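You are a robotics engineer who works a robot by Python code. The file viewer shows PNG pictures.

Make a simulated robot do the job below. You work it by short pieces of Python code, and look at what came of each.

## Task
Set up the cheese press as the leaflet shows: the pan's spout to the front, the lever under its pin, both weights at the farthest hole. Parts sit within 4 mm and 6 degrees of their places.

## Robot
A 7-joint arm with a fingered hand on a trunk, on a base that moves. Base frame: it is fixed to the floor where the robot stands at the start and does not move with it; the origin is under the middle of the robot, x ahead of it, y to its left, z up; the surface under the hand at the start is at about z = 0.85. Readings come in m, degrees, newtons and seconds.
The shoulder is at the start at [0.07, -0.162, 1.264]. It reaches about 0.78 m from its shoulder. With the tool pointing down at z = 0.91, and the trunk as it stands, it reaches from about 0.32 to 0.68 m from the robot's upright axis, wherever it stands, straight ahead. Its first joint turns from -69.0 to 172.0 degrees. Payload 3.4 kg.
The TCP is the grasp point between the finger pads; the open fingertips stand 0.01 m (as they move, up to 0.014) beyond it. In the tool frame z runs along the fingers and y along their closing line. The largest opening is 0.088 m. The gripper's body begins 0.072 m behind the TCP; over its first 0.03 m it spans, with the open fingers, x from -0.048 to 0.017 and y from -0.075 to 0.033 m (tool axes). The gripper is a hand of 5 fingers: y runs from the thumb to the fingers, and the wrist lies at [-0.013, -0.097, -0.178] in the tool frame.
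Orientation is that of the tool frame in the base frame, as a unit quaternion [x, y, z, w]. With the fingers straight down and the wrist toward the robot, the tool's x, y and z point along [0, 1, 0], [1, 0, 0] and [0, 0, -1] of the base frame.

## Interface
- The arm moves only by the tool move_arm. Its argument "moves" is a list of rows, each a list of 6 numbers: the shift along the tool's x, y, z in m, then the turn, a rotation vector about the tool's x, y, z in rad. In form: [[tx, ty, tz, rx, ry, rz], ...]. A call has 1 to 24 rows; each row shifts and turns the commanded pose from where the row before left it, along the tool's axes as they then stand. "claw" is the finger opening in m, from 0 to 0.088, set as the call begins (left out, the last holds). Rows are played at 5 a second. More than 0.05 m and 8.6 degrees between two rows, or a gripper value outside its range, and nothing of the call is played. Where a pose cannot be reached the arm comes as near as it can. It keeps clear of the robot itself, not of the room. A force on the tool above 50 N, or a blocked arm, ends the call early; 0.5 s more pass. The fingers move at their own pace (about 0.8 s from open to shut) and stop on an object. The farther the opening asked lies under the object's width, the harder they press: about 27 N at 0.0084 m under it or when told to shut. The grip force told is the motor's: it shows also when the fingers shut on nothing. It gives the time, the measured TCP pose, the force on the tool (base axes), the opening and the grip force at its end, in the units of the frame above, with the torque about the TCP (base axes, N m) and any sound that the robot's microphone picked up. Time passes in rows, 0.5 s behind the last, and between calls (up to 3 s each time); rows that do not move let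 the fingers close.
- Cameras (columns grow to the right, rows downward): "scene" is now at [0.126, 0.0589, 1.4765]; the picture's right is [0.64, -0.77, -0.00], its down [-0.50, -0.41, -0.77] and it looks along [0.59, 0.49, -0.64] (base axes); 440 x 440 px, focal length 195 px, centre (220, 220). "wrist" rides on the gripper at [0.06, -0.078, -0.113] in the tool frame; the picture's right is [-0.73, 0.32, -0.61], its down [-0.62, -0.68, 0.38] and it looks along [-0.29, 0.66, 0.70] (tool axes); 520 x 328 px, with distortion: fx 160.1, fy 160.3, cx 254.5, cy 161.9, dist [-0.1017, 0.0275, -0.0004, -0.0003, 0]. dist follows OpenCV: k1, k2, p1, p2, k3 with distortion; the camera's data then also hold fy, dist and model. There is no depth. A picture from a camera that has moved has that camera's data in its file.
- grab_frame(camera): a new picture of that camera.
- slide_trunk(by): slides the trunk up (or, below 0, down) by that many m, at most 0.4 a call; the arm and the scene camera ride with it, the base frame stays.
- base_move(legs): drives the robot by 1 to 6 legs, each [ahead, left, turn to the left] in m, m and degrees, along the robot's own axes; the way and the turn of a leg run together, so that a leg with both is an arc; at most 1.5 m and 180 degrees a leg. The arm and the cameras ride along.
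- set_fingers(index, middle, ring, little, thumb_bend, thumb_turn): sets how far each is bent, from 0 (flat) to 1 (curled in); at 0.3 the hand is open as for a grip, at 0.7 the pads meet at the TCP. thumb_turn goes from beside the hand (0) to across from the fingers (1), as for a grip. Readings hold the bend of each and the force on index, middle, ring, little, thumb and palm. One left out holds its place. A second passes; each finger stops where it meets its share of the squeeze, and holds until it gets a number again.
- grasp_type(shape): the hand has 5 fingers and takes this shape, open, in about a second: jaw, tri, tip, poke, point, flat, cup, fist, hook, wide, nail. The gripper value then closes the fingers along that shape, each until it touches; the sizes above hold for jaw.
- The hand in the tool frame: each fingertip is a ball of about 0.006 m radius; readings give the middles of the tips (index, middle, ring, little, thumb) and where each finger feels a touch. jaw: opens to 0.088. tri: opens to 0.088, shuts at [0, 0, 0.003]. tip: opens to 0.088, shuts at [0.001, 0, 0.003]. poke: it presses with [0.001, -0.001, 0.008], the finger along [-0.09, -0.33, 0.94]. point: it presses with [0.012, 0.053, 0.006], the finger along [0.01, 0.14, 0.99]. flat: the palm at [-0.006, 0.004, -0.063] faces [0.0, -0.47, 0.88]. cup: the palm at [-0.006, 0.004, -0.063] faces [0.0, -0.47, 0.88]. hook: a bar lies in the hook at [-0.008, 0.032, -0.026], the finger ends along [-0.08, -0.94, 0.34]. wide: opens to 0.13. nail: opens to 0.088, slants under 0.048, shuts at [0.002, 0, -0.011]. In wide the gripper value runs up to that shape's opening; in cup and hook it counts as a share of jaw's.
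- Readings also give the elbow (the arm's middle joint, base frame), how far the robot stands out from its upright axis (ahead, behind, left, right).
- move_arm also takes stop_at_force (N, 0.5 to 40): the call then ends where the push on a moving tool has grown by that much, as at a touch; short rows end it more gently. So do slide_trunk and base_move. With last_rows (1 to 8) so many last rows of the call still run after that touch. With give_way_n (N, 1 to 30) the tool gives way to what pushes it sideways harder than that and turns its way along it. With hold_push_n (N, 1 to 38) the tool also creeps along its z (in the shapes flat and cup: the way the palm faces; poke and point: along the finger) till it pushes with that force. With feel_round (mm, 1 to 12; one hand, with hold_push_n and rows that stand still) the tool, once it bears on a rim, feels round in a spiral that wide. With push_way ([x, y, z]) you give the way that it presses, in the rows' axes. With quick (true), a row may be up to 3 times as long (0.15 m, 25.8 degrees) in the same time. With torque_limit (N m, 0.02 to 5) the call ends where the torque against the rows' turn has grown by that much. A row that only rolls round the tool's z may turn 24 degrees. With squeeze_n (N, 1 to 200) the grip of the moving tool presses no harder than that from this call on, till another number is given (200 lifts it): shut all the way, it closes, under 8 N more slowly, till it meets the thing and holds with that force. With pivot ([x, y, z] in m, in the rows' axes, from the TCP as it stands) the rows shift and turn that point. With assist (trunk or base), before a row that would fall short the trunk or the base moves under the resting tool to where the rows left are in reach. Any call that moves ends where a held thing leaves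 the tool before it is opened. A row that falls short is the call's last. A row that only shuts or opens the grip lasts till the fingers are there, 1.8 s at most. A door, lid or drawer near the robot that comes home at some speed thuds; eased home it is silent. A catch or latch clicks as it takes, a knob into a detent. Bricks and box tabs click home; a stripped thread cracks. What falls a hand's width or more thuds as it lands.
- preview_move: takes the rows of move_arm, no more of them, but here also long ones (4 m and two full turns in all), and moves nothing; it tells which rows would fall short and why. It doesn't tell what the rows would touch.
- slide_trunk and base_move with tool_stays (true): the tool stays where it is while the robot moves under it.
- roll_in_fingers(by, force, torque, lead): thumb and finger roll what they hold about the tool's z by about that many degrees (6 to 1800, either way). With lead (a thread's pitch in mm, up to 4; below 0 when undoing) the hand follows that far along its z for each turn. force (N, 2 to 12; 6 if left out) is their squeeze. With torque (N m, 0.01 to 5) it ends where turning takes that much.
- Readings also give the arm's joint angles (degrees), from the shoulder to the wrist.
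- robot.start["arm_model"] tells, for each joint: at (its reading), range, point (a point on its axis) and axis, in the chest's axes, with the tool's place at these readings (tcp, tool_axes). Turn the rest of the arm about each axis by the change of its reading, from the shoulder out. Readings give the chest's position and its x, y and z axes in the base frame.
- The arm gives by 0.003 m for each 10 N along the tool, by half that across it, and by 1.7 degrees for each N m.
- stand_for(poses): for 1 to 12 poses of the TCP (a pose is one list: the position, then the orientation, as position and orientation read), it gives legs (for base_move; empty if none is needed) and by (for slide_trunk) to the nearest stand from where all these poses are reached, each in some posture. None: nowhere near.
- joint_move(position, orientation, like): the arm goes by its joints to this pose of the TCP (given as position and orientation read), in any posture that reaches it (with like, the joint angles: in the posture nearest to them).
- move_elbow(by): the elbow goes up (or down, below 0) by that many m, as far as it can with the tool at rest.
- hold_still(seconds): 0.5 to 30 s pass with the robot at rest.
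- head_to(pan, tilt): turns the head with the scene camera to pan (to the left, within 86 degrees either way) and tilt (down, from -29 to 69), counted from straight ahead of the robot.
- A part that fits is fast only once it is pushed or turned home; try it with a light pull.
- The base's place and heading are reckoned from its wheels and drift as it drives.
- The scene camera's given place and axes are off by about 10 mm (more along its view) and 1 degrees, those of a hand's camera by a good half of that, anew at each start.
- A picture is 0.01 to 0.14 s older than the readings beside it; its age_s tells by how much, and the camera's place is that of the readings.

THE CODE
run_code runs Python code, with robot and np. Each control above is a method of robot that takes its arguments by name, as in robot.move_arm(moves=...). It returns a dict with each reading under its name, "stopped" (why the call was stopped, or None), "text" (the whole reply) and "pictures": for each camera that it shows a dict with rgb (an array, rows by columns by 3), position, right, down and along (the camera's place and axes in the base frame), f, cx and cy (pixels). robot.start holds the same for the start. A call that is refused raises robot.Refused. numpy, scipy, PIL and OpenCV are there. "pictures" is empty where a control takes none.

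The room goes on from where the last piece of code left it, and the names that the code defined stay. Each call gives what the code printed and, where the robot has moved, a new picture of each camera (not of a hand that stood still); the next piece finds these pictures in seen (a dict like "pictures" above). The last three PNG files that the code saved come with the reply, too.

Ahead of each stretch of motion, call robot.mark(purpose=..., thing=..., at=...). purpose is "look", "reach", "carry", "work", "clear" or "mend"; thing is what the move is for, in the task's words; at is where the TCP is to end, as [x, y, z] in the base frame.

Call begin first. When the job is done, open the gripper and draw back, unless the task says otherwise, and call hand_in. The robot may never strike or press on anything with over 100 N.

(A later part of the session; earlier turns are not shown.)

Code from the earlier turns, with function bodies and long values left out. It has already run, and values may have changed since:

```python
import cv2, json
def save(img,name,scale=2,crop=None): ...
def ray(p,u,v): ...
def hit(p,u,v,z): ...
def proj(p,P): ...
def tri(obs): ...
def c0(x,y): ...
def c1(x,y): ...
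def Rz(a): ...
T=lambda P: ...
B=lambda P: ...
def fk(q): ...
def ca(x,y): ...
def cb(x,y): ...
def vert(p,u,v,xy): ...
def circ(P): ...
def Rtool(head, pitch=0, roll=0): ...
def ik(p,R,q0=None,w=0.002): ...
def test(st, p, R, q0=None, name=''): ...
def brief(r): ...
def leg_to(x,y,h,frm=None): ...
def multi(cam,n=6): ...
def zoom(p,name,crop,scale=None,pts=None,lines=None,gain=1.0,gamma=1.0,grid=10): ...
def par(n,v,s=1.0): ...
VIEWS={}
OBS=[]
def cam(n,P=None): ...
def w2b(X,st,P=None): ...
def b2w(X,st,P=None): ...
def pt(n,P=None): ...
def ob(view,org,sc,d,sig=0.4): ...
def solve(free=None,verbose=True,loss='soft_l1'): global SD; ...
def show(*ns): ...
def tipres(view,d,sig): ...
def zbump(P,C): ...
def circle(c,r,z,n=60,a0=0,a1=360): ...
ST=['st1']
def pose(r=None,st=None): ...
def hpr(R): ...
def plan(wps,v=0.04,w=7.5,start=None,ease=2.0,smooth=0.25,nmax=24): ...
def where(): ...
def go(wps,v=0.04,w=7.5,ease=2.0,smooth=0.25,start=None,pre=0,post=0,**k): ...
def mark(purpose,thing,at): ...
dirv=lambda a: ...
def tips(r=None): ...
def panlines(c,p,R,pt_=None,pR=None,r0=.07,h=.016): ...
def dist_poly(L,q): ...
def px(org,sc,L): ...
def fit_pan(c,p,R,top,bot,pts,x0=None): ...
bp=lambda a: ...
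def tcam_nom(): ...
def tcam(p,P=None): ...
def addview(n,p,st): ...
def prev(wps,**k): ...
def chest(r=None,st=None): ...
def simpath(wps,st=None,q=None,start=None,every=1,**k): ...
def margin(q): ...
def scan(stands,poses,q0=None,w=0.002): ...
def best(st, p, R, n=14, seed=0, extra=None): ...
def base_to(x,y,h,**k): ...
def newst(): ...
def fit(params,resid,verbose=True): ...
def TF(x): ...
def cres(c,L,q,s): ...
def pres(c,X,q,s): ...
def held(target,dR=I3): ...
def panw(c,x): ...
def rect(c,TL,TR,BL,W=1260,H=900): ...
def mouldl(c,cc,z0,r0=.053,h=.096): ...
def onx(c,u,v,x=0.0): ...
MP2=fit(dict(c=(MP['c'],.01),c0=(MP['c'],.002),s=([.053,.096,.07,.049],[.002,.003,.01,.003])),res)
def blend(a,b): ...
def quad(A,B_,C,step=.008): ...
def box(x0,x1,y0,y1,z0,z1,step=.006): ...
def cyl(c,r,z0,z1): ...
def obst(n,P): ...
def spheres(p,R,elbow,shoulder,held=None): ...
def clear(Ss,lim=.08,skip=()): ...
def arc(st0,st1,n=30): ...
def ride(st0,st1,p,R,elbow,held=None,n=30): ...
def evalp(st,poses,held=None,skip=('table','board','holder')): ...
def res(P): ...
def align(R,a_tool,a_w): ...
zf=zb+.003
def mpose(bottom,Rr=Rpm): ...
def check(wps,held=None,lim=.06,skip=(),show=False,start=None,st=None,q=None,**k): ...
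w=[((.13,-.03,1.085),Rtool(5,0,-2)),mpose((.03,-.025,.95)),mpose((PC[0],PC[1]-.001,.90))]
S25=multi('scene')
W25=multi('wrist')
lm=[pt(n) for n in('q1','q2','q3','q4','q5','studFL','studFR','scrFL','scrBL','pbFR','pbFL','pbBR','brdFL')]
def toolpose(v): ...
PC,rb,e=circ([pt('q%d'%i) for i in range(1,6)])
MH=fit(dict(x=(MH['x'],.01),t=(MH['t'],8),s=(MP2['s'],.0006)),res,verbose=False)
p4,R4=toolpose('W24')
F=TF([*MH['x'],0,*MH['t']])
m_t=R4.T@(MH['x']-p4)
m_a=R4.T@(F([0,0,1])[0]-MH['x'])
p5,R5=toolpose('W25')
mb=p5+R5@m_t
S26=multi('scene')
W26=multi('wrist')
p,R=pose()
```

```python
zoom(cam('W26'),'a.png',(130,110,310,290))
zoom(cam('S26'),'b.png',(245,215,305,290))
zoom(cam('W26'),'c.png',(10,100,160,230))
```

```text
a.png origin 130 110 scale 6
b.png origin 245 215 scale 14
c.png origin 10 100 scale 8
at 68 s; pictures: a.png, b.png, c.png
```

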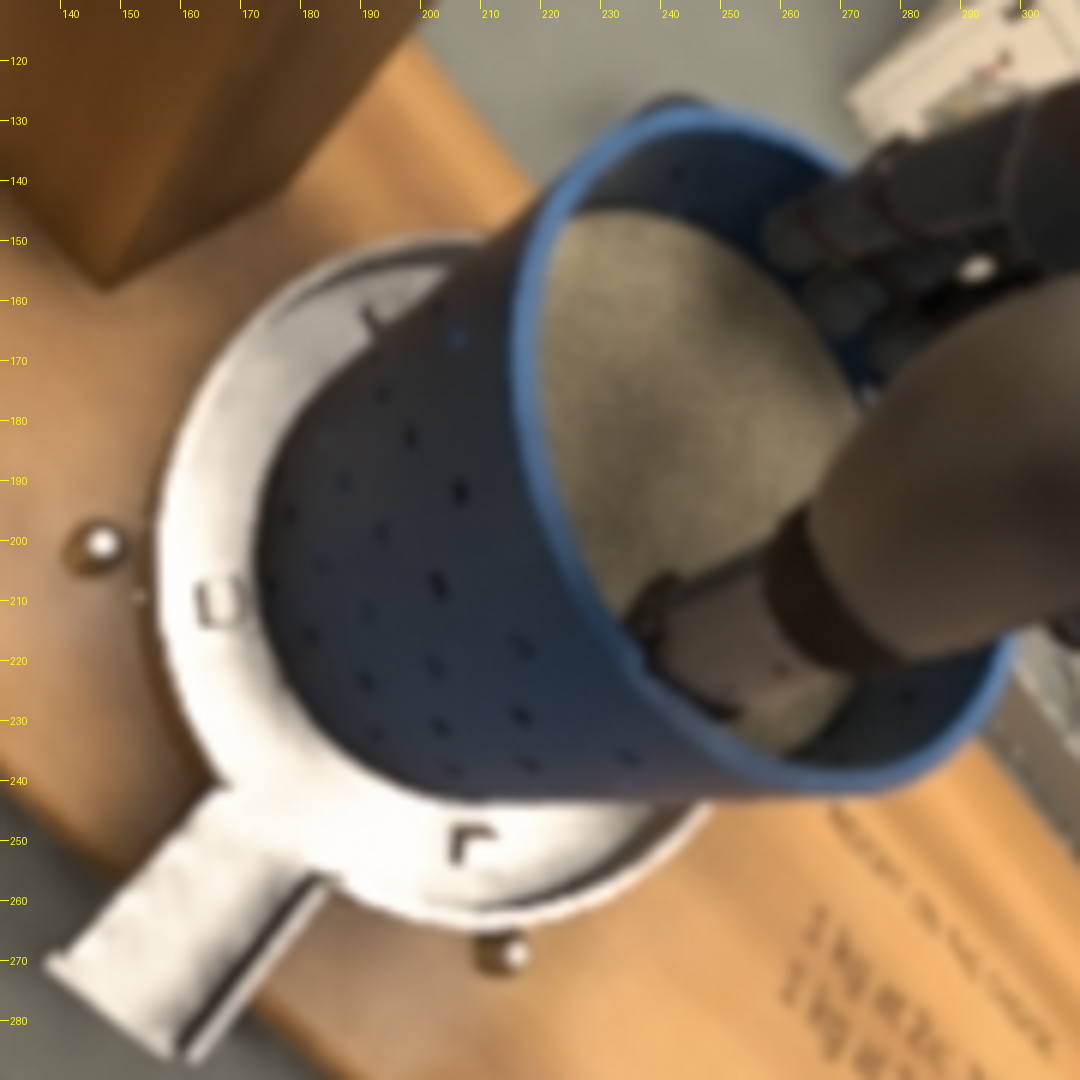

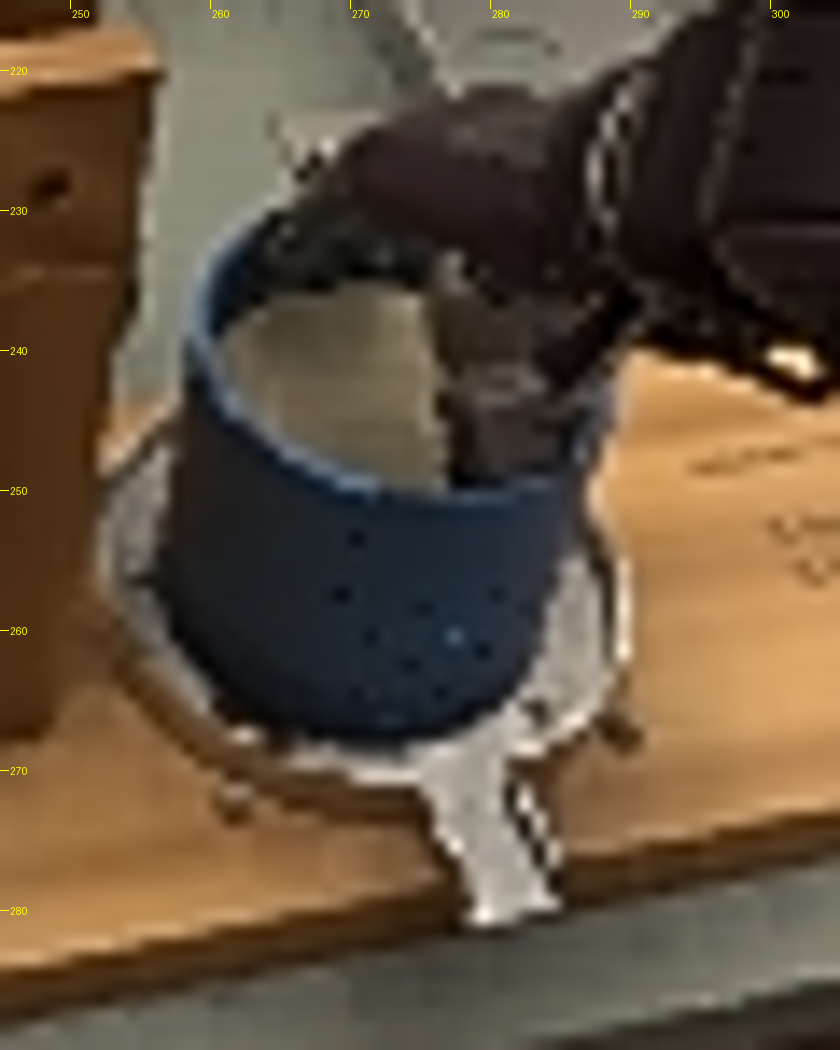

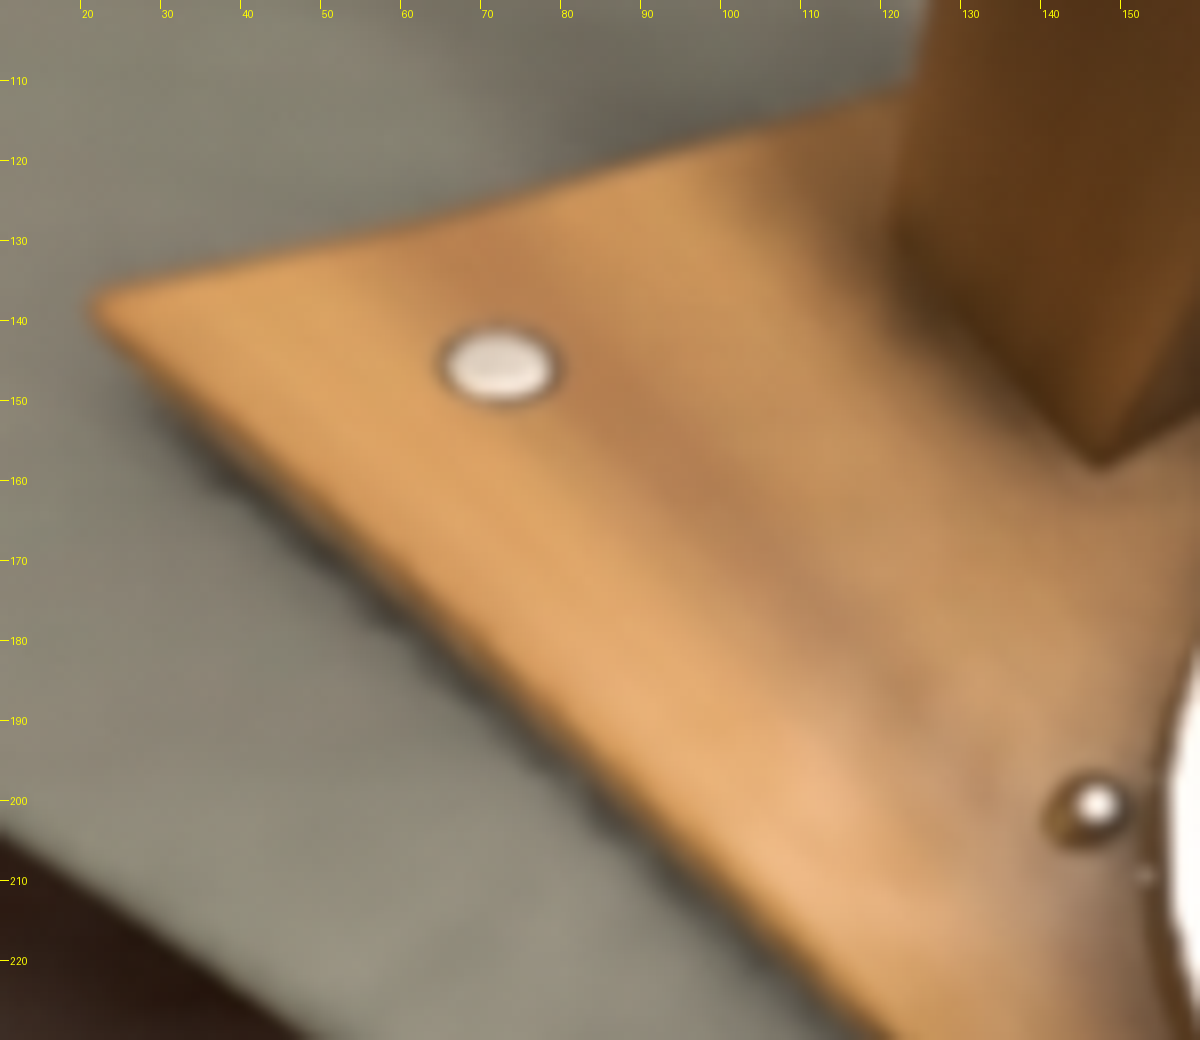

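```python
ob('W26',(130,110),6,dict(studFL=(95,548),studFR=(501,954),q5=(219,602),q4=(476,846),q1=(384,320,1),pbFR=(104,292,1),dlBL=(846,97,1)),0.6)
ob('W26',(10,100),8,dict(scrFL=(500,365),brdFL=(84,302,1)),0.6)
ob('S26',(245,215),14,dict(hole=(49,187),studFL=(232,802),studFR=(621,733),ptFR=(163,68)),0.4)
solve(free=['cs','cw',ST[0],'v_W25','v_S25','v_W24','v_S24','v_W26','v_S26','p_q1','p_q4','p_q5'],verbose=False)
PC,rb,e=circ([pt('q%d'%i) for i in range(1,6)]); print('pan centre',PC)
cS,cW=cam('S26'),cam('W26'); a,b=(245,215),(130,110)
def res(P):
    F=TF([*P['x'],0,*P['t']]); r0,h,hc,ri=P['s']; C=lambda r,z:F(circle((0,0),r,z,120))
    return [cres(cW,C(r0,h),px(b,6,[(510,350),(520,260),(555,185),(615,128),(760,115),(835,160),(530,490),(1005,690),(960,755),(900,790),(830,797)]),.6),
            cres(cW,C(ri,h),px(b,6,[(541,350),(552,255),(590,185),(650,138),(710,128),(560,490),(600,585),(770,755),(840,769),(910,752),(965,700)]),.6),
            cres(cW,C(r0,0),px(b,6,[(254,550),(262,630),(295,705),(350,762),(420,795),(268,460)]),.6),
            cres(cW,C(ri,hc),px(b,6,[(610,208),(680,220),(750,262),(820,335),(830,720)]),.7),
            cres(cS,C(r0,h),px(a,14,[(186,330),(205,265),(245,222),(230,428),(320,485),(430,503),(540,492)]),.5),
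            cres(cS,C(r0,0),px(a,14,[(160,590),(205,680),(300,740),(380,750),(460,735),(520,690)]),.5)]
M2=fit(dict(x=([.004,0,.886],.01),t=([0,0],8),s=(MH['s'],.0003)),res); print(toolpose('W26')[0],pose()[0])
```

```text
pan centre [0.0018 0.0003]
  x [0.0035 0.0008 0.8857] +- [0.0005 0.0005 0.0006]
  t [-0.7495  0.4137] +- [0.2718 0.2193]
  s [0.0528 0.0967 0.067  0.0489] +- [0.0002 0.0003 0.0003 0.0002]
  res [[-0.1, 0.3, -0.3, -0.5, 0.7, -0.4, -0.2, 1.2, 0.9, -0.1, -0.9], [-0.6, 0.4, -0.1, 0.2, -0.0, 0.0, 0.1, 0.8, 0.3, -0.4, -1.4], [-0.6, 0.3, 0.7, 0.1, -1.2, 0.2], [0.2, 0.1, -0.6, -0.2, 0.2], [0.2, -0.0, 0.5, 0.9, 0.6, -0.4, 0.5], [-1.2, -0.1, 0.6, 0.2, 0.1, -0.1]]
[-0.0067  0.0016  0.9704] [-0.0057  0.0011  0.9714]
at 68 s; pictures: none, as the robot has not moved
```

```python
p,R=pose()
r=go([(p+[-.002,-.0004,-.002],None),(p+[-.002,-.0004,-.0058],None)],v=.003,ease=0.5,smooth=.01,post=2)
S27=multi('scene'); W27=multi('wrist'); addview('S27',S27,ST[0]); addview('W27',W27,ST[0])
zoom(cam('W27'),'b.png',(130,110,310,290),lines=mouldl(cam('W27'),PC,zf),pts=proj(cam('W27'),lm))
```

```text
stopped: None | time 69.0 | position [0.5505, 0.1928, 0.9698] | force [2.1, 0.3, 4.8] | wrist_torque [0.02, 0.11, 0.02] | width 0.0697 | grip_force 26.6 | finger forces [6.6, 10.1, 9.8, 0.0, 26.6, 0.0] | joint angles [62.5, 90.4, -88.2, 109.4, -133.8, 36.8, -131.6] | elbow [0.218, 0.138, 1.2559] | robot x, y, heading [0.1093, 0.6058, 2.1] | trunk travel left (down, up) [-0.754, 0.186]
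   extra: {'mean force': [2.3, 0.5, 4.49], 'touch': [[0.0037, 0.06, 0.0029], [-0.0119, 0.0617, -0.0084], [-0.0302, 0.0546, -0.0015], None, [0.0033, -0.0367, 0.0035]], "joints allow a turn about the tool's z of": [50.0, -10.0]}
  at [-0.0091  0.0025  0.9698] head/pitch/roll [12.1  1.8 -4.6]
b.png origin 130 110 scale 6
at 69 s; pictures: scene, wrist, b.png
```

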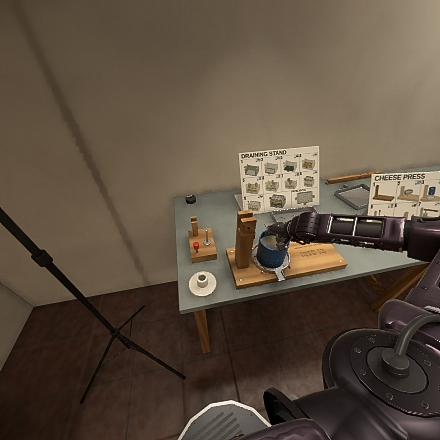

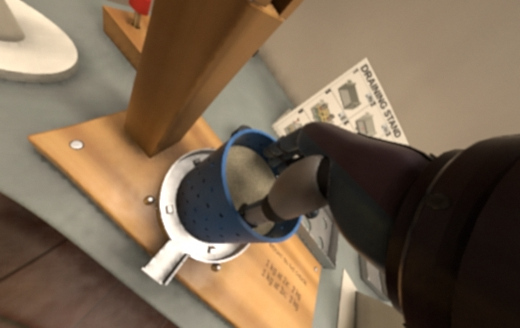

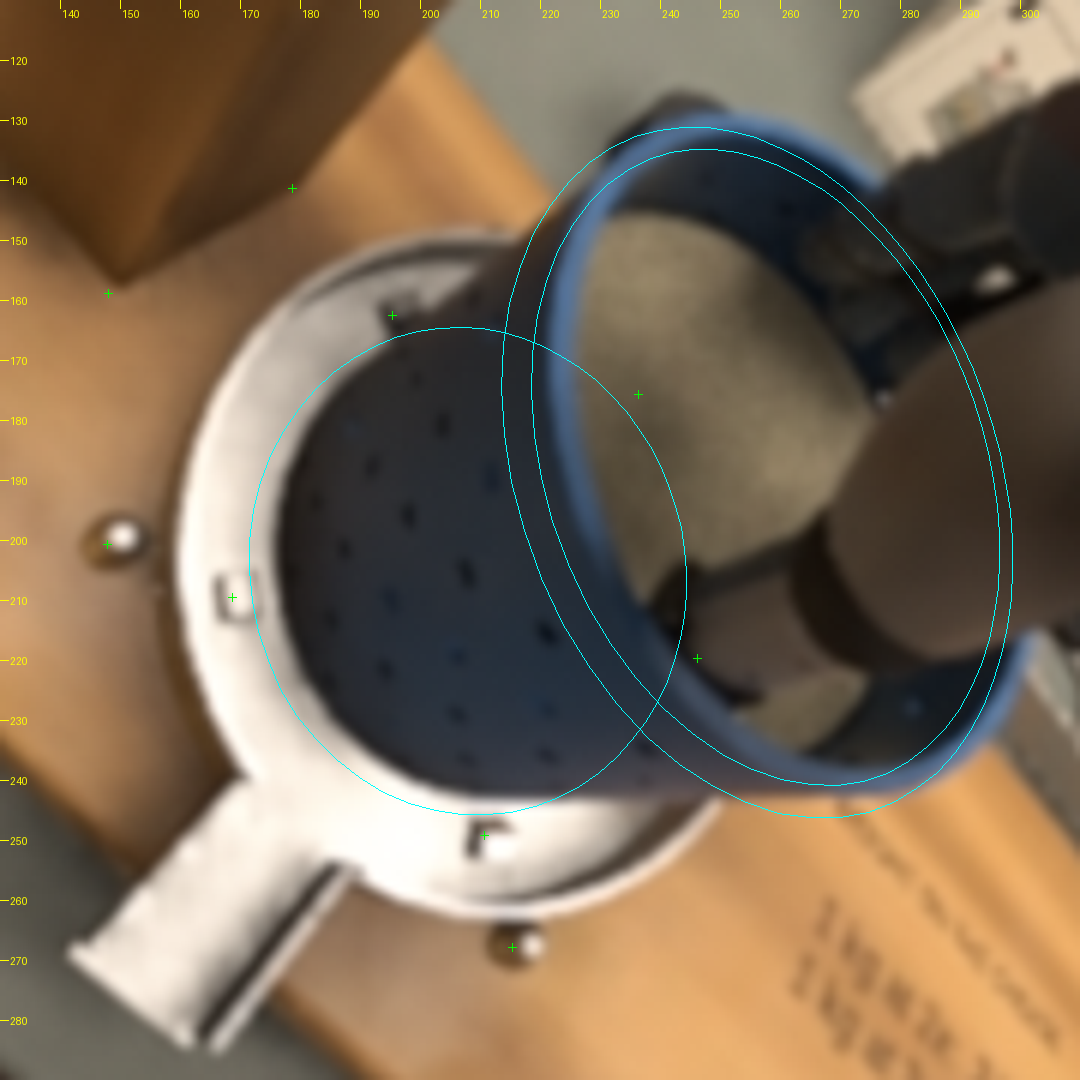

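```python
def edge_pts(p,L,sel=None,rng=3.0,sign=0,chan=None,minmag=2):
    # sub-pixel edge points along the normals of the projected curve L
    img=p['rgb'].astype(np.float32); img=img.mean(2) if chan is None else img@np.array(chan,np.float32)
    img=cv2.GaussianBlur(img,(0,0),0.6)
    from scipy.ndimage import map_coordinates
    t=np.gradient(L,axis=0); t/=np.linalg.norm(t,axis=1)[:,None]; n=np.c_[t[:,1],-t[:,0]]
    s=np.arange(-rng,rng+.01,.1); out=[]
    for i in (range(len(L)) if sel is None else sel):
        q=L[i]+s[:,None]*n[i]; v=map_coordinates(img,[q[:,1]-.5,q[:,0]-.5],order=3,mode='nearest'); g=np.gradient(v,.1)
        g=np.abs(g) if sign==0 else g*sign; k=g.argmax()
        if 0<k<len(s)-1 and g[k]>minmag: out.append(q[k])
    return np.array(out).reshape(-1,2)
zoom(cam('W27'),'a.png',(130,110,310,290),gamma=.8)
zoom(cam('S27'),'b.png',(245,215,305,290))
zoom(cam('W27'),'c.png',(10,100,160,230))
```

```text
a.png origin 130 110 scale 6
b.png origin 245 215 scale 14
c.png origin 10 100 scale 8
at 69 s; pictures: a.png, b.png, c.png
```

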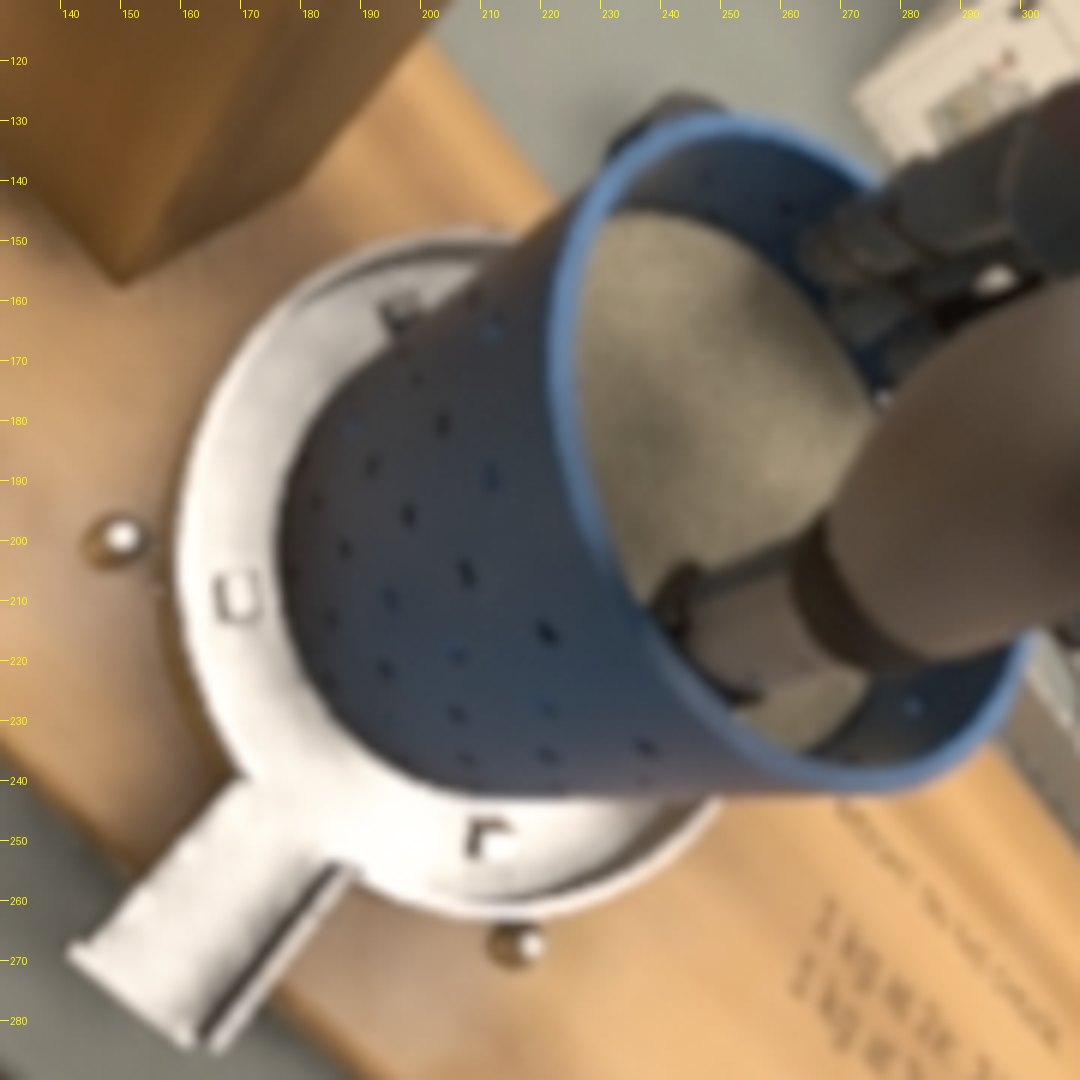

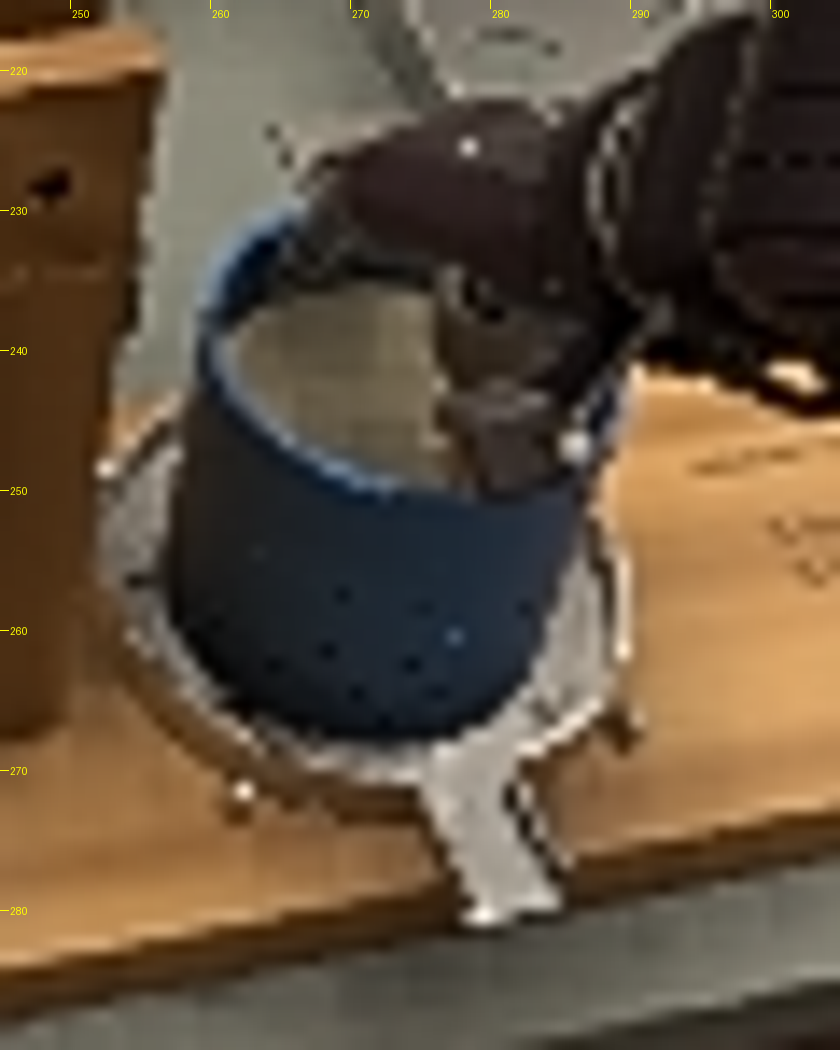

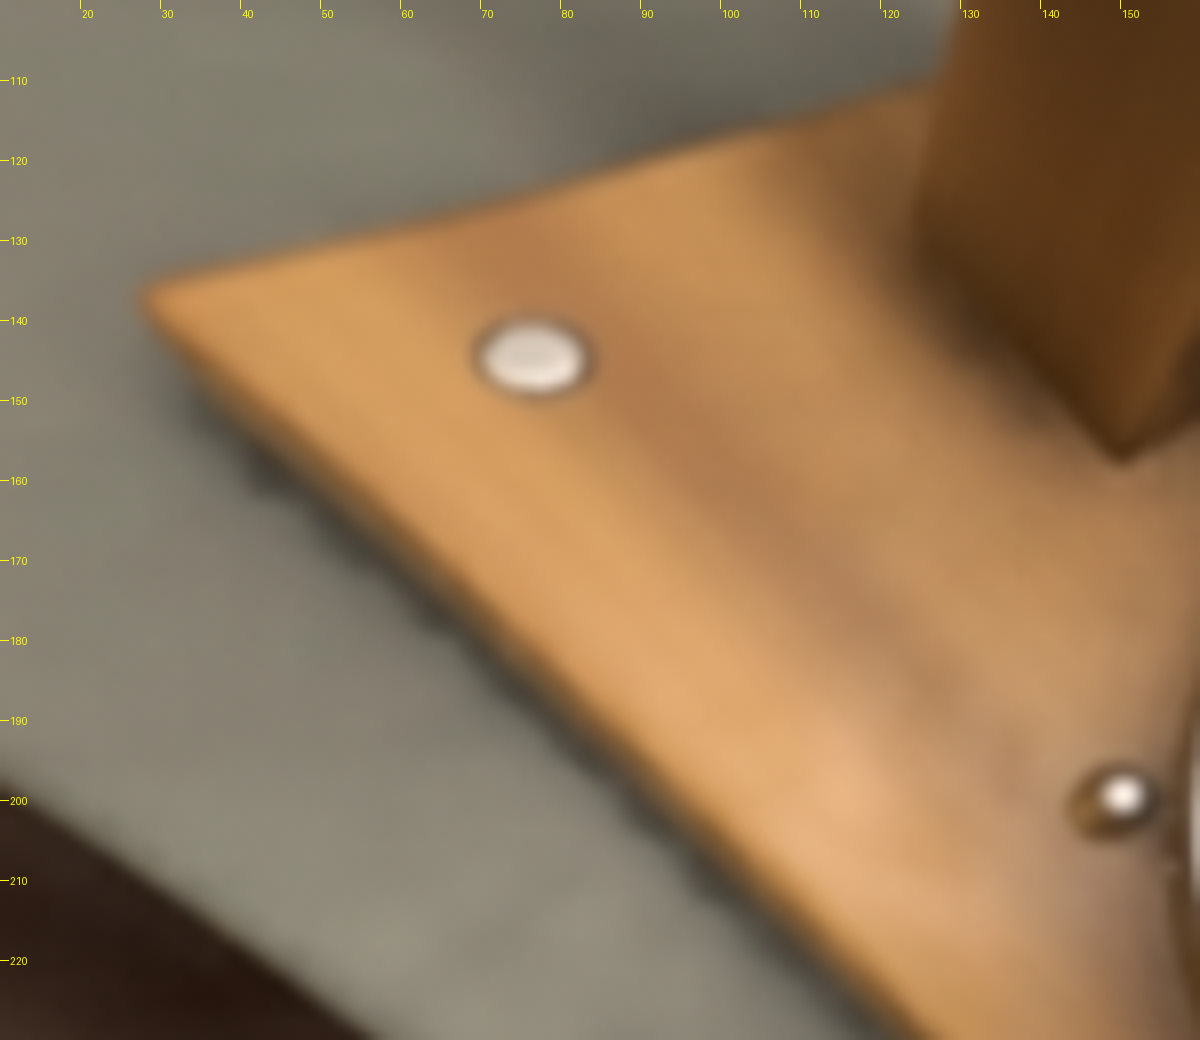

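```python
ob('W27',(130,110),6,dict(studFL=(116,541),studFR=(517,945),q5=(237,596),q4=(489,840),q1=(402,315,.8),pbFR=(121,288,1),dlBL=(851,96,1)),0.6)
ob('W27',(10,100),8,dict(scrFL=(533,357),brdFL=(134,295,1)),0.6)
ob('S27',(245,215),14,dict(hole=(51,185),studFL=(238,803),studFR=(621,728),ptFR=(166,68)),0.4)
solve(free=['cs','cw',ST[0],'p_q1','p_q4','p_q5']+['v_%s%d'%(k,i) for k in 'WS' for i in(24,25,26,27)],verbose=False)
PC,rb,e=circ([pt('q%d'%i) for i in range(1,6)]); print('pan centre',PC,[pt('q%d'%i) for i in(1,4,5)])
cS,cW=cam('S27'),cam('W27'); a,b=(245,215),(130,110)
def res(P):
    F=TF([*P['x'],0,*P['t']]); r0,h,hc,ri=P['s']; C=lambda r,z:F(circle((0,0),r,z,120))
    return [cres(cW,C(r0,h),px(b,6,[(546,360),(555,270),(588,190),(645,133),(735,112),(810,133),(878,182),(565,490),(1030,670),(990,742),(930,782),(860,795)]),.6),
            cres(cW,C(ri,h),px(b,6,[(575,360),(586,265),(622,190),(680,143),(740,133),(594,490),(635,590),(800,753),(870,767),(940,748),(990,695)]),.6),
            cres(cW,C(r0,0),px(b,6,[(275,545),(283,625),(316,700),(370,755),(440,790),(288,460)]),.6),
            cres(cW,C(ri,hc),px(b,6,[(640,211),(700,224),(770,272),(835,345),(850,712)]),.7),
            cres(cS,C(r0,h),px(a,14,[(196,335),(212,268),(262,215),(245,432),(330,485),(440,503),(545,495)]),.5),
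            cres(cS,C(r0,0),px(a,14,[(167,595),(212,680),(305,738),(385,749),(465,735),(522,688)]),.5)]
M3=fit(dict(x=([.004,0,.886],.01),t=([0,0],8),s=(MH['s'],.0003)),res); print(toolpose('W27')[0],pose()[0])
```

```text
pan centre [0.0017 0.0002] [array([0.0187, 0.0551, 0.8842]), array([-0.0436, -0.0352,  0.8842]), array([-0.0454,  0.0329,  0.884 ])]
  x [ 0.0038 -0.0004  0.8854] +- [0.0005 0.0004 0.0006]
  t [-0.1311  0.1955] +- [0.2661 0.2219]
  s [0.0528 0.0968 0.0668 0.0489] +- [0.0002 0.0003 0.0003 0.0002]
  res [[-0.1, -0.1, -0.3, -0.3, 0.1, 0.4, -0.1, 0.0, 1.6, 1.2, -0.6, -1.0], [-0.3, -0.2, -0.1, 0.2, 0.2, 0.1, 0.3, 0.3, 0.1, 0.2, -0.4], [-0.4, 0.4, 0.7, -0.3, -1.3, 0.3], [0.3, -0.0, -1.4, -1.2, 0.1], [0.6, 0.0, 0.7, 1.3, 1.1, -0.1, 0.8], [-1.0, 0.2, 0.7, 0.4, 0.3, -0.5]]
[-0.0094  0.0026  0.9694] [-0.0093  0.0027  0.9698]
at 69 s; pictures: none, as the robot has not moved
```

```python
p,R=pose()
r=go([(p+[0,0,.004],None),(p+[-.0008,-.0012,.004],None),(p+[-.0008,-.0012,.0008],None)],v=.003,ease=0.3,smooth=.01,post=2)
S28=multi('scene'); W28=multi('wrist'); addview('S28',S28,ST[0]); addview('W28',W28,ST[0])
def track(v0,v1,names,half=7):
    # carry landmark clicks from view v0 to view v1 by template matching
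    g=lambda v:VIEWS[v][0]['rgb'].astype(np.float32); A,Bm=g(v0),g(v1); out={}
    for o in list(OBS):
        if o[0]!=v0 or o[1] not in names: continue
        d=(proj(cam(v1),pt(o[1]))-proj(cam(v0),pt(o[1])))[0]; S=4; k=5
        t=cv2.resize(cv2.getRectSubPix(A,(2*half+1,)*2,(o[2]-.5,o[3]-.5)),None,fx=S,fy=S,interpolation=cv2.INTER_CUBIC)
        w=cv2.resize(cv2.getRectSubPix(Bm,(2*(half+k)+1,)*2,(o[2]+d[0]-.5,o[3]+d[1]-.5)),None,fx=S,fy=S,interpolation=cv2.INTER_CUBIC)
        m=cv2.matchTemplate(w,t,cv2.TM_CCOEFF_NORMED); j,i=np.unravel_index(m.argmax(),m.shape)
        if m.max()>.8: out[o[1]]=(o[2]+d[0]+i/S-k,o[3]+d[1]+j/S-k,o[4])
    ob(v1,(0,0),1,out); return out
print(track('W27','W28',['studFL','studFR','q5','q4','pbFR','scrFL','brdFL','dlBL'],5)); track('S27','S28',['hole','ptFR','studFL','studFR'],3)
solve(free=['v_W28','v_S28'],verbose=False)
def mould_auto(vw,vs,x0,t0=(0,0),s=None):
    s=MH['s'] if s is None else s; cW,cS=cam(vw),cam(vs); x,t=np.array(x0),np.array(t0,float); r0,h,hc,ri=s
    for it in range(2):
        F=TF([*x,0,*t]); spec=[(cW,r0,0,(110,205),.6),(cW,ri,h,(75,170),.6),(cW,r0,h,(70,160),.8),(cW,r0,h,(205,250),.8),(cW,ri,h,(205,245),.8),(cS,r0,0,(120,240),.6),(cS,ri,h,(100,165),.6)]
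        E=[]
        for c,rr,z,(a0,a1),sg in spec:
            ch=(-1,0,1) if (z>0 and c is cW and rr==ri and a0<100) else None
            E.append((c,rr,z,edge_pts(c,proj(c,F(circle((0,0),rr,z,14,a0,a1))),rng=2.5 if it==0 else 1.5,chan=ch),sg))
        P=fit(dict(x=(x,.005),t=(t,3)),lambda P:[cres(c,TF([*P['x'],0,*P['t']])(circle((0,0),rr,z,120)),q,sg) for c,rr,z,q,sg in E if len(q)],verbose=False); x,t=P['x'],P['t']
    return x,t,E
print('before',mould_auto('W27','S27',M3['x'])[:2]); x,t,E=mould_auto('W28','S28',[.001,0,.8854]); print('now',x,t)
zoom(cam('W28'),'a.png',(130,110,310,290),lines=mouldl(cam('W28'),x,x[2],.0528,.0968),pts=np.vstack([e[3] for e in E[:5]]))
```

```text
stopped: None | time 70.0 | position [0.5496, 0.1922, 0.9697] | force [2.6, 1.7, 3.6] | wrist_torque [-0.01, 0.16, -0.01] | width 0.0698 | grip_force 26.0 | finger forces [6.5, 9.5, 9.6, 0.0, 26.4, 0.0] | joint angles [62.4, 90.8, -88.2, 109.6, -133.5, 36.6, -132.0] | elbow [0.2172, 0.1405, 1.2587] | robot x, y, heading [0.1093, 0.6058, 2.1] | trunk travel left (down, up) [-0.754, 0.186]
   extra: {'mean force': [3.05, 1.06, 3.17], 'touch': [[0.0038, 0.0608, 0.0029], [-0.0125, 0.0612, -0.0105], [-0.0295, 0.0556, -0.0008], None, [0.0045, -0.0371, 0.0041]], "joints allow a turn about the tool's z of": [50.0, -10.0]}
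  at [-0.01    0.0019  0.9697] head/pitch/roll [12.3  1.7 -4.6]
{'studFL': (np.float64(149.23313677629093), np.float64(197.90500007270523), 0.6), 'studFR': (np.float64(215.61342488993654), np.float64(265.7650105329937), 0.6), 'q5': (np.float64(169.19635776623792), np.float64(207.45194804013488), 0.6), 'q4': (np.float64(210.72495695168305), np.float64(248.44229374859322), 0.6), 'pbFR': (np.float64(150.1941515895767), np.float64(156.1909803160114), 1), 'dlBL': (np.float64(271.8361788799104), np.float64(125.5583257348614), 1), 'scrFL': (np.float64(76.8896161375944), np.float64(142.34280738336847), 0.6), 'brdFL': (np.float64(27.58707256167861), np.float64(134.20691543582683), 1)}
before (array([ 0.0041, -0.0003,  0.8849]), array([0.1937, 0.1158]))
now [ 0.0038 -0.0016  0.8838] [-0.2023 -0.3199]
a.png origin 130 110 scale 6
at 70 s; pictures: scene, wrist, a.png
```

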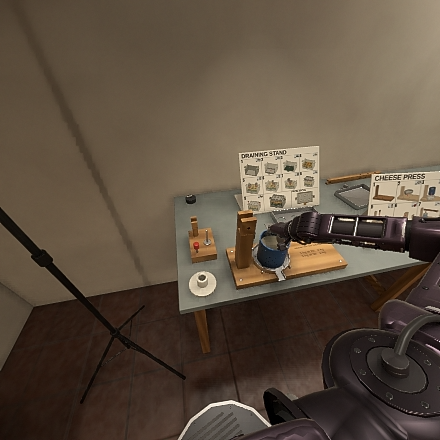

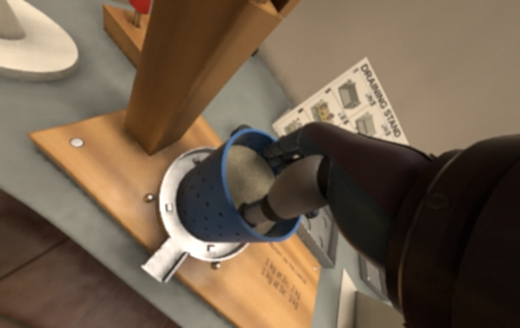

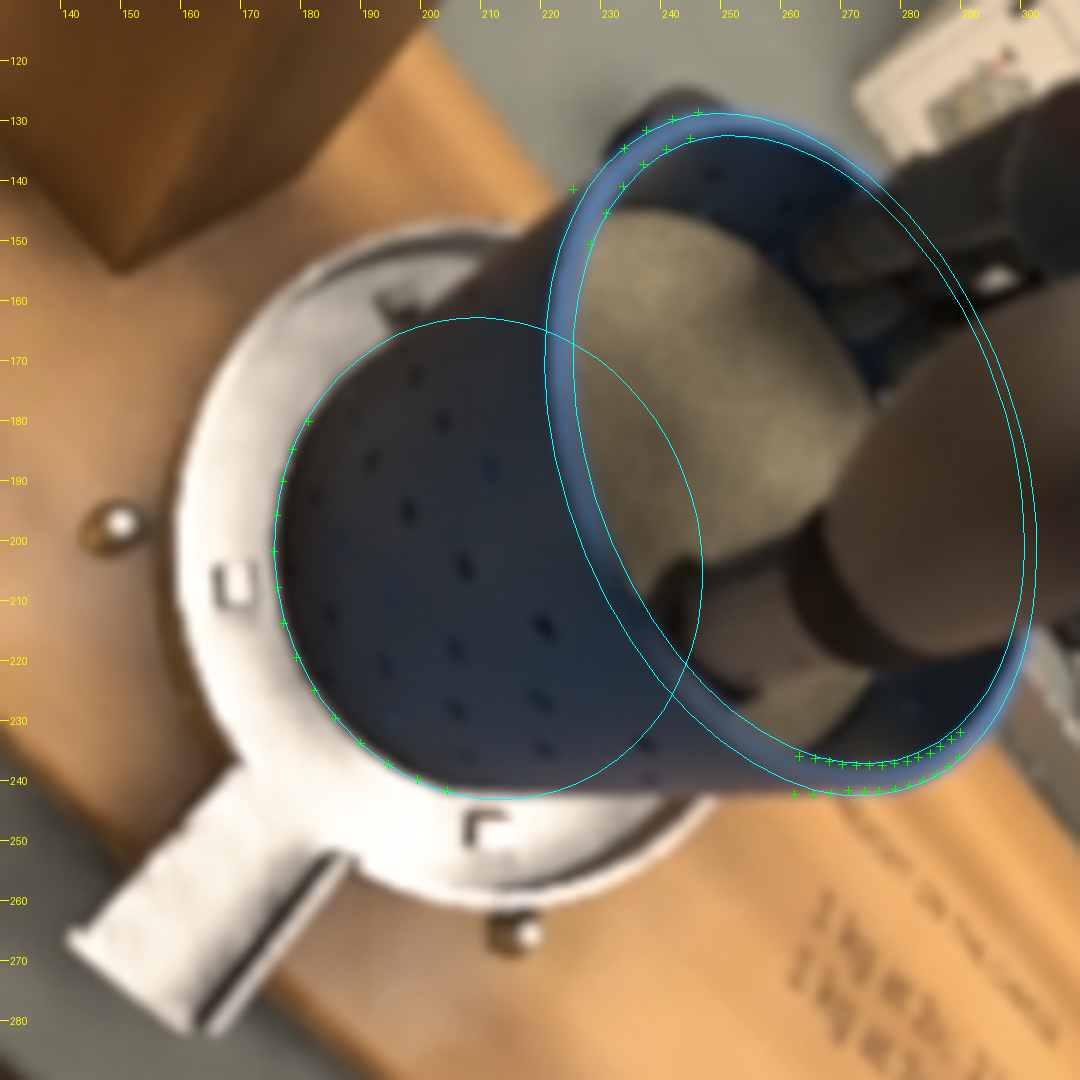

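```python
def rel(ds,**k):
    p,R=pose(); rows=[[float(x) for x in R.T@np.array(d,float)]+[0.,0.,0.] for d in ds]
    r=robot.move_arm(moves=rows,**k); brief(r); where(); return r
Z=(0,0,0)
r=rel([(0,0,.004),(-.001,0,0),Z,Z,(0,0,-.0024),Z,Z])
def snap(n):
    S=multi('scene'); W=multi('wrist'); addview('S%d'%n,S,ST[0]); addview('W%d'%n,W,ST[0]); globals()['S%d'%n]=S; globals()['W%d'%n]=W
snap(29)
track('W27','W29',['studFL','studFR','q5','q4','pbFR','scrFL','brdFL','dlBL'],5); track('S27','S29',['hole','ptFR','studFL','studFR'],3)
solve(free=['v_W29','v_S29'],verbose=False)
x,t,E=mould_auto('W29','S29',[.001,0,.8845]); print('now',x,t)
zoom(cam('W29'),'a.png',(130,110,310,290),lines=mouldl(cam('W29'),x,x[2],.0528,.0968),pts=np.vstack([e[3] for e in E[:5]]+[proj(cam('W29'),lm)]))
```

```text
stopped: None | time 71.5 | position [0.5473, 0.1922, 0.9691] | force [1.5, -1.3, 1.2] | wrist_torque [0.0, 0.11, -0.01] | width 0.0698 | grip_force 25.8 | finger forces [7.4, 9.2, 8.8, 0.0, 26.1, 0.0] | joint angles [62.2, 91.0, -88.1, 110.2, -134.0, 36.8, -131.3] | elbow [0.2177, 0.1389, 1.2551] | robot x, y, heading [0.1092, 0.6058, 2.1] | trunk travel left (down, up) [-0.754, 0.186]
   extra: {'mean force': [0.72, -0.52, -0.07], 'touch': [[0.0042, 0.0605, 0.003], [-0.0115, 0.0621, -0.0098], [-0.0298, 0.0572, -0.0005], None, [0.0039, -0.0366, 0.004]], "joints allow a turn about the tool's z of": [50.0, -10.0]}
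  at [-0.0122  0.0012  0.9691] head/pitch/roll [12.1  1.7 -4.6]
now [ 0.0017 -0.0022  0.8848] [-0.93   -0.3526]
a.png origin 130 110 scale 6
at 72 s; pictures: scene, wrist, a.png
```

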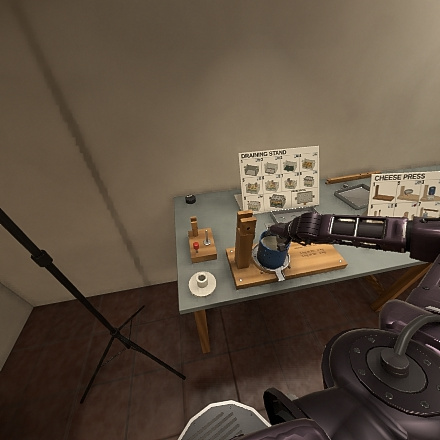

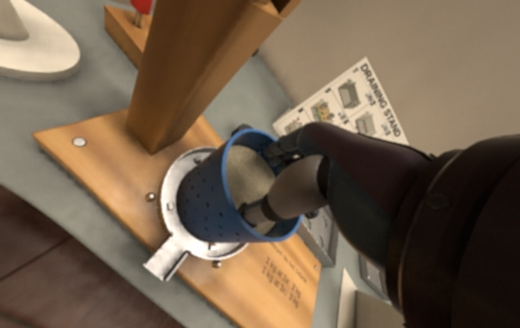

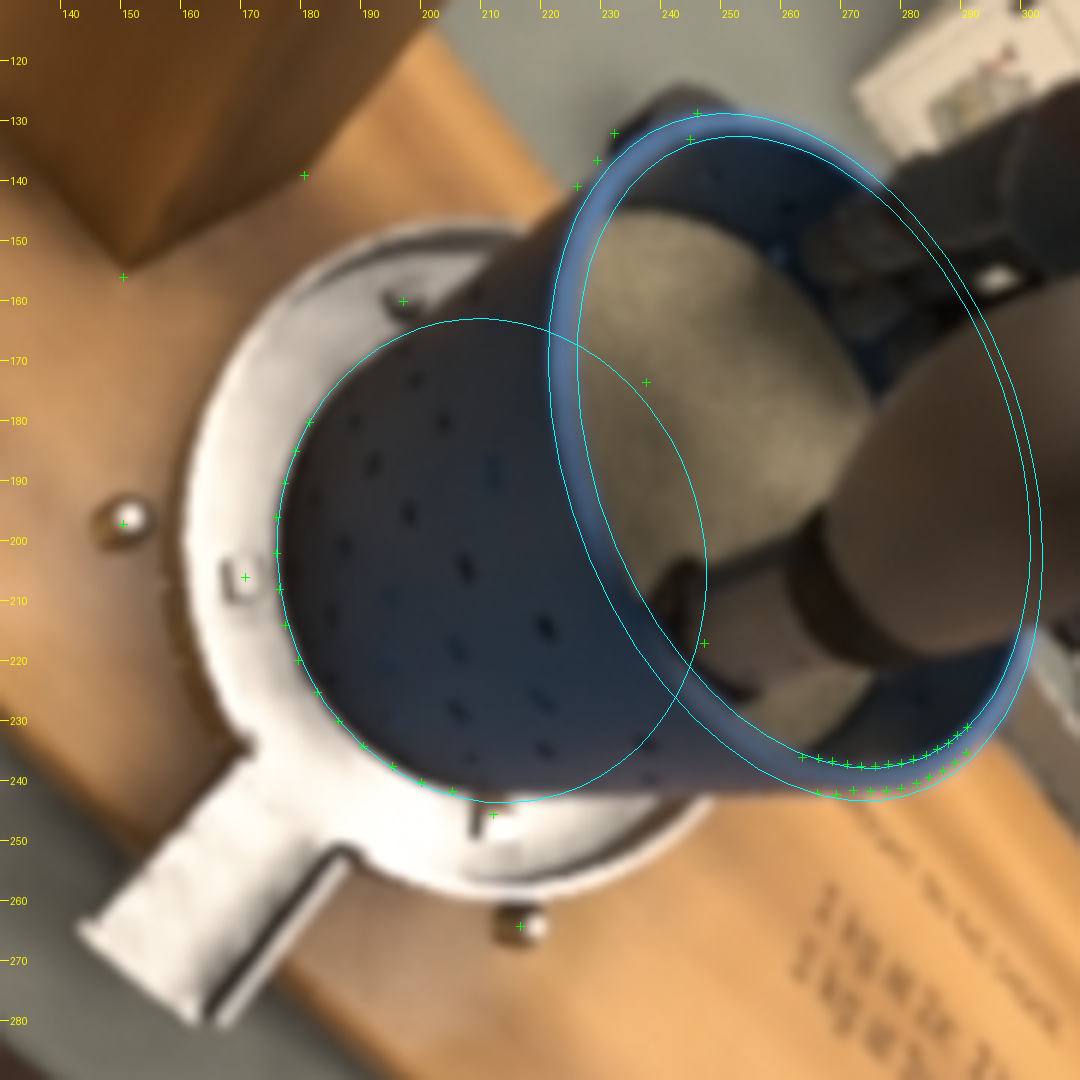

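```python
r=rel([(0,0,.0026),(-.0008,.0019,0),Z,Z,(0,0,-.003),Z,Z])
snap(30)
track('W27','W30',['studFL','studFR','q5','q4','pbFR','scrFL','brdFL','dlBL'],5); track('S27','S30',['hole','ptFR','studFL','studFR'],3)
solve(free=['v_W30','v_S30'],verbose=False)
x,t,E=mould_auto('W30','S30',[.001,0,.8845]); print('now',x,t)
zoom(cam('W30'),'a.png',(130,110,310,290),lines=mouldl(cam('W30'),x,x[2],.0528,.0968),pts=np.vstack([e[3] for e in E[:5]]+[proj(cam('W30'),lm)]))
```

```text
stopped: None | time 73.1 | position [0.5472, 0.1941, 0.9688] | force [0.1, -0.7, 0.6] | wrist_torque [0.02, 0.06, -0.01] | width 0.0701 | grip_force 26.2 | finger forces [7.8, 9.5, 8.5, 0.0, 26.2, 0.1] | joint angles [62.1, 90.9, -88.0, 110.5, -134.5, 37.0, -130.8] | elbow [0.2159, 0.1382, 1.2609] | robot x, y, heading [0.1092, 0.6058, 2.1] | trunk travel left (down, up) [-0.754, 0.186]
   extra: {'mean force': [0.97, -1.07, -0.78], 'touch': [[0.003, 0.0605, 0.0035], [-0.0116, 0.0628, -0.0103], [-0.0297, 0.0559, -0.0013], None, [0.0036, -0.0369, 0.0039]], "joints allow a turn about the tool's z of": [50.0, -10.0]}
  at [-0.0128  0.003   0.9688] head/pitch/roll [12.1  1.8 -4.5]
now [0.0012 0.0003 0.8847] [0.0781 0.1262]
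a.png origin 130 110 scale 6
at 73 s; pictures: scene, wrist, a.png
```

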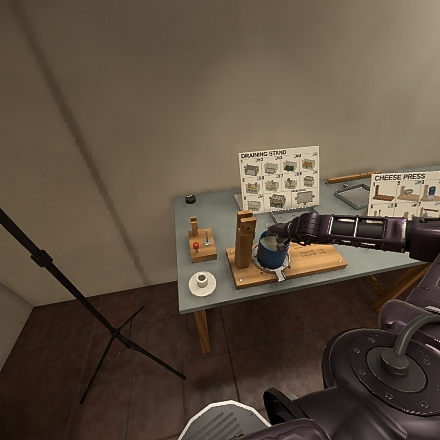

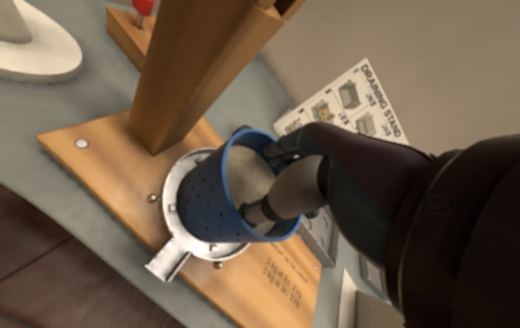

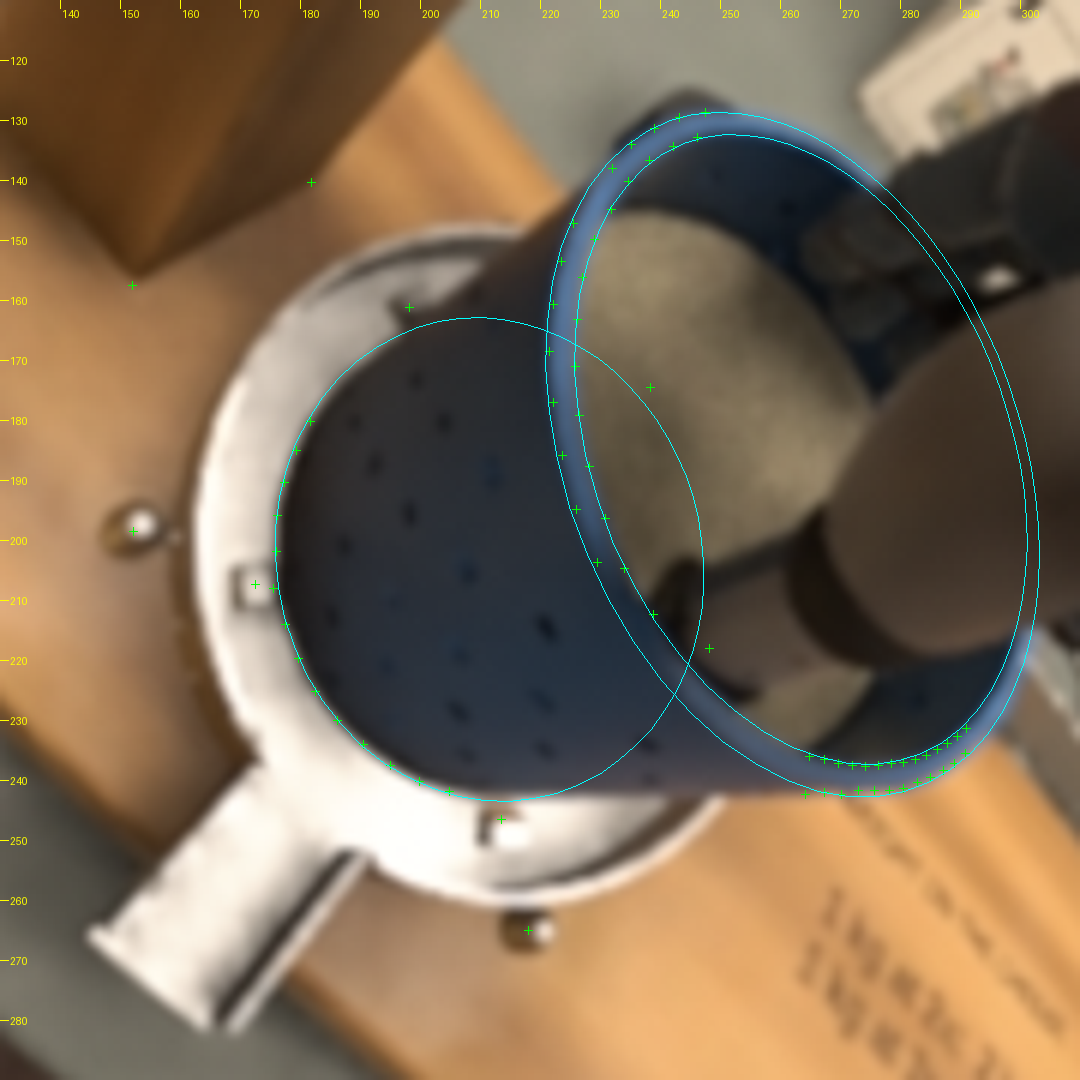

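```python
mark("clear","mould",(-0.02,0,1.02))
r=robot.set_fingers(index=.45,middle=.45,ring=.55,thumb_bend=.55); brief(r); print(r['fingertips'],r['bend'])
zoom(cam('S24'),'a.png',(182,266,222,302))
zoom(cam('W12'),'b.png',(76,60,130,108))
zoom(cam('W2'),'c.png',(0,160,90,250))
```

```text
stopped: None | time 74.4 | position [0.5494, 0.1919, 0.971] | force [2.1, -3.2, 0.9] | wrist_torque [0.01, 0.03, 0.05] | width 0.0544 | grip_force 3.5 | finger forces [0.0, 0.6, 1.8, 0.0, 5.2, 0.1] | joint angles [62.1, 90.9, -88.0, 110.4, -135.0, 36.9, -130.5] | elbow [0.2159, 0.1382, 1.2609] | robot x, y, heading [0.1093, 0.6058, 2.0] | trunk travel left (down, up) [-0.754, 0.186]
   extra: {'mean force': [2.69, -2.87, 1.03], 'touch': [None, [-0.0081, 0.0569, -0.0113], [-0.0239, 0.0518, -0.0117], None, [0.008, -0.0399, -0.0161]]}
[[0.0051, 0.0433, 0.0037], [-0.0086, 0.0427, 0.0046], [-0.0225, 0.0418, -0.0003], [-0.028, -0.0127, -0.0443], [0.0082, -0.025, 0.0005]] [0.34, 0.36, 0.38, 0.92, 0.5, 0.96]
a.png origin 182 266 scale 30
b.png origin 76 60 scale 22
c.png origin 0 160 scale 12
at 74 s; pictures: scene, wrist, a.png, b.png, c.png
```

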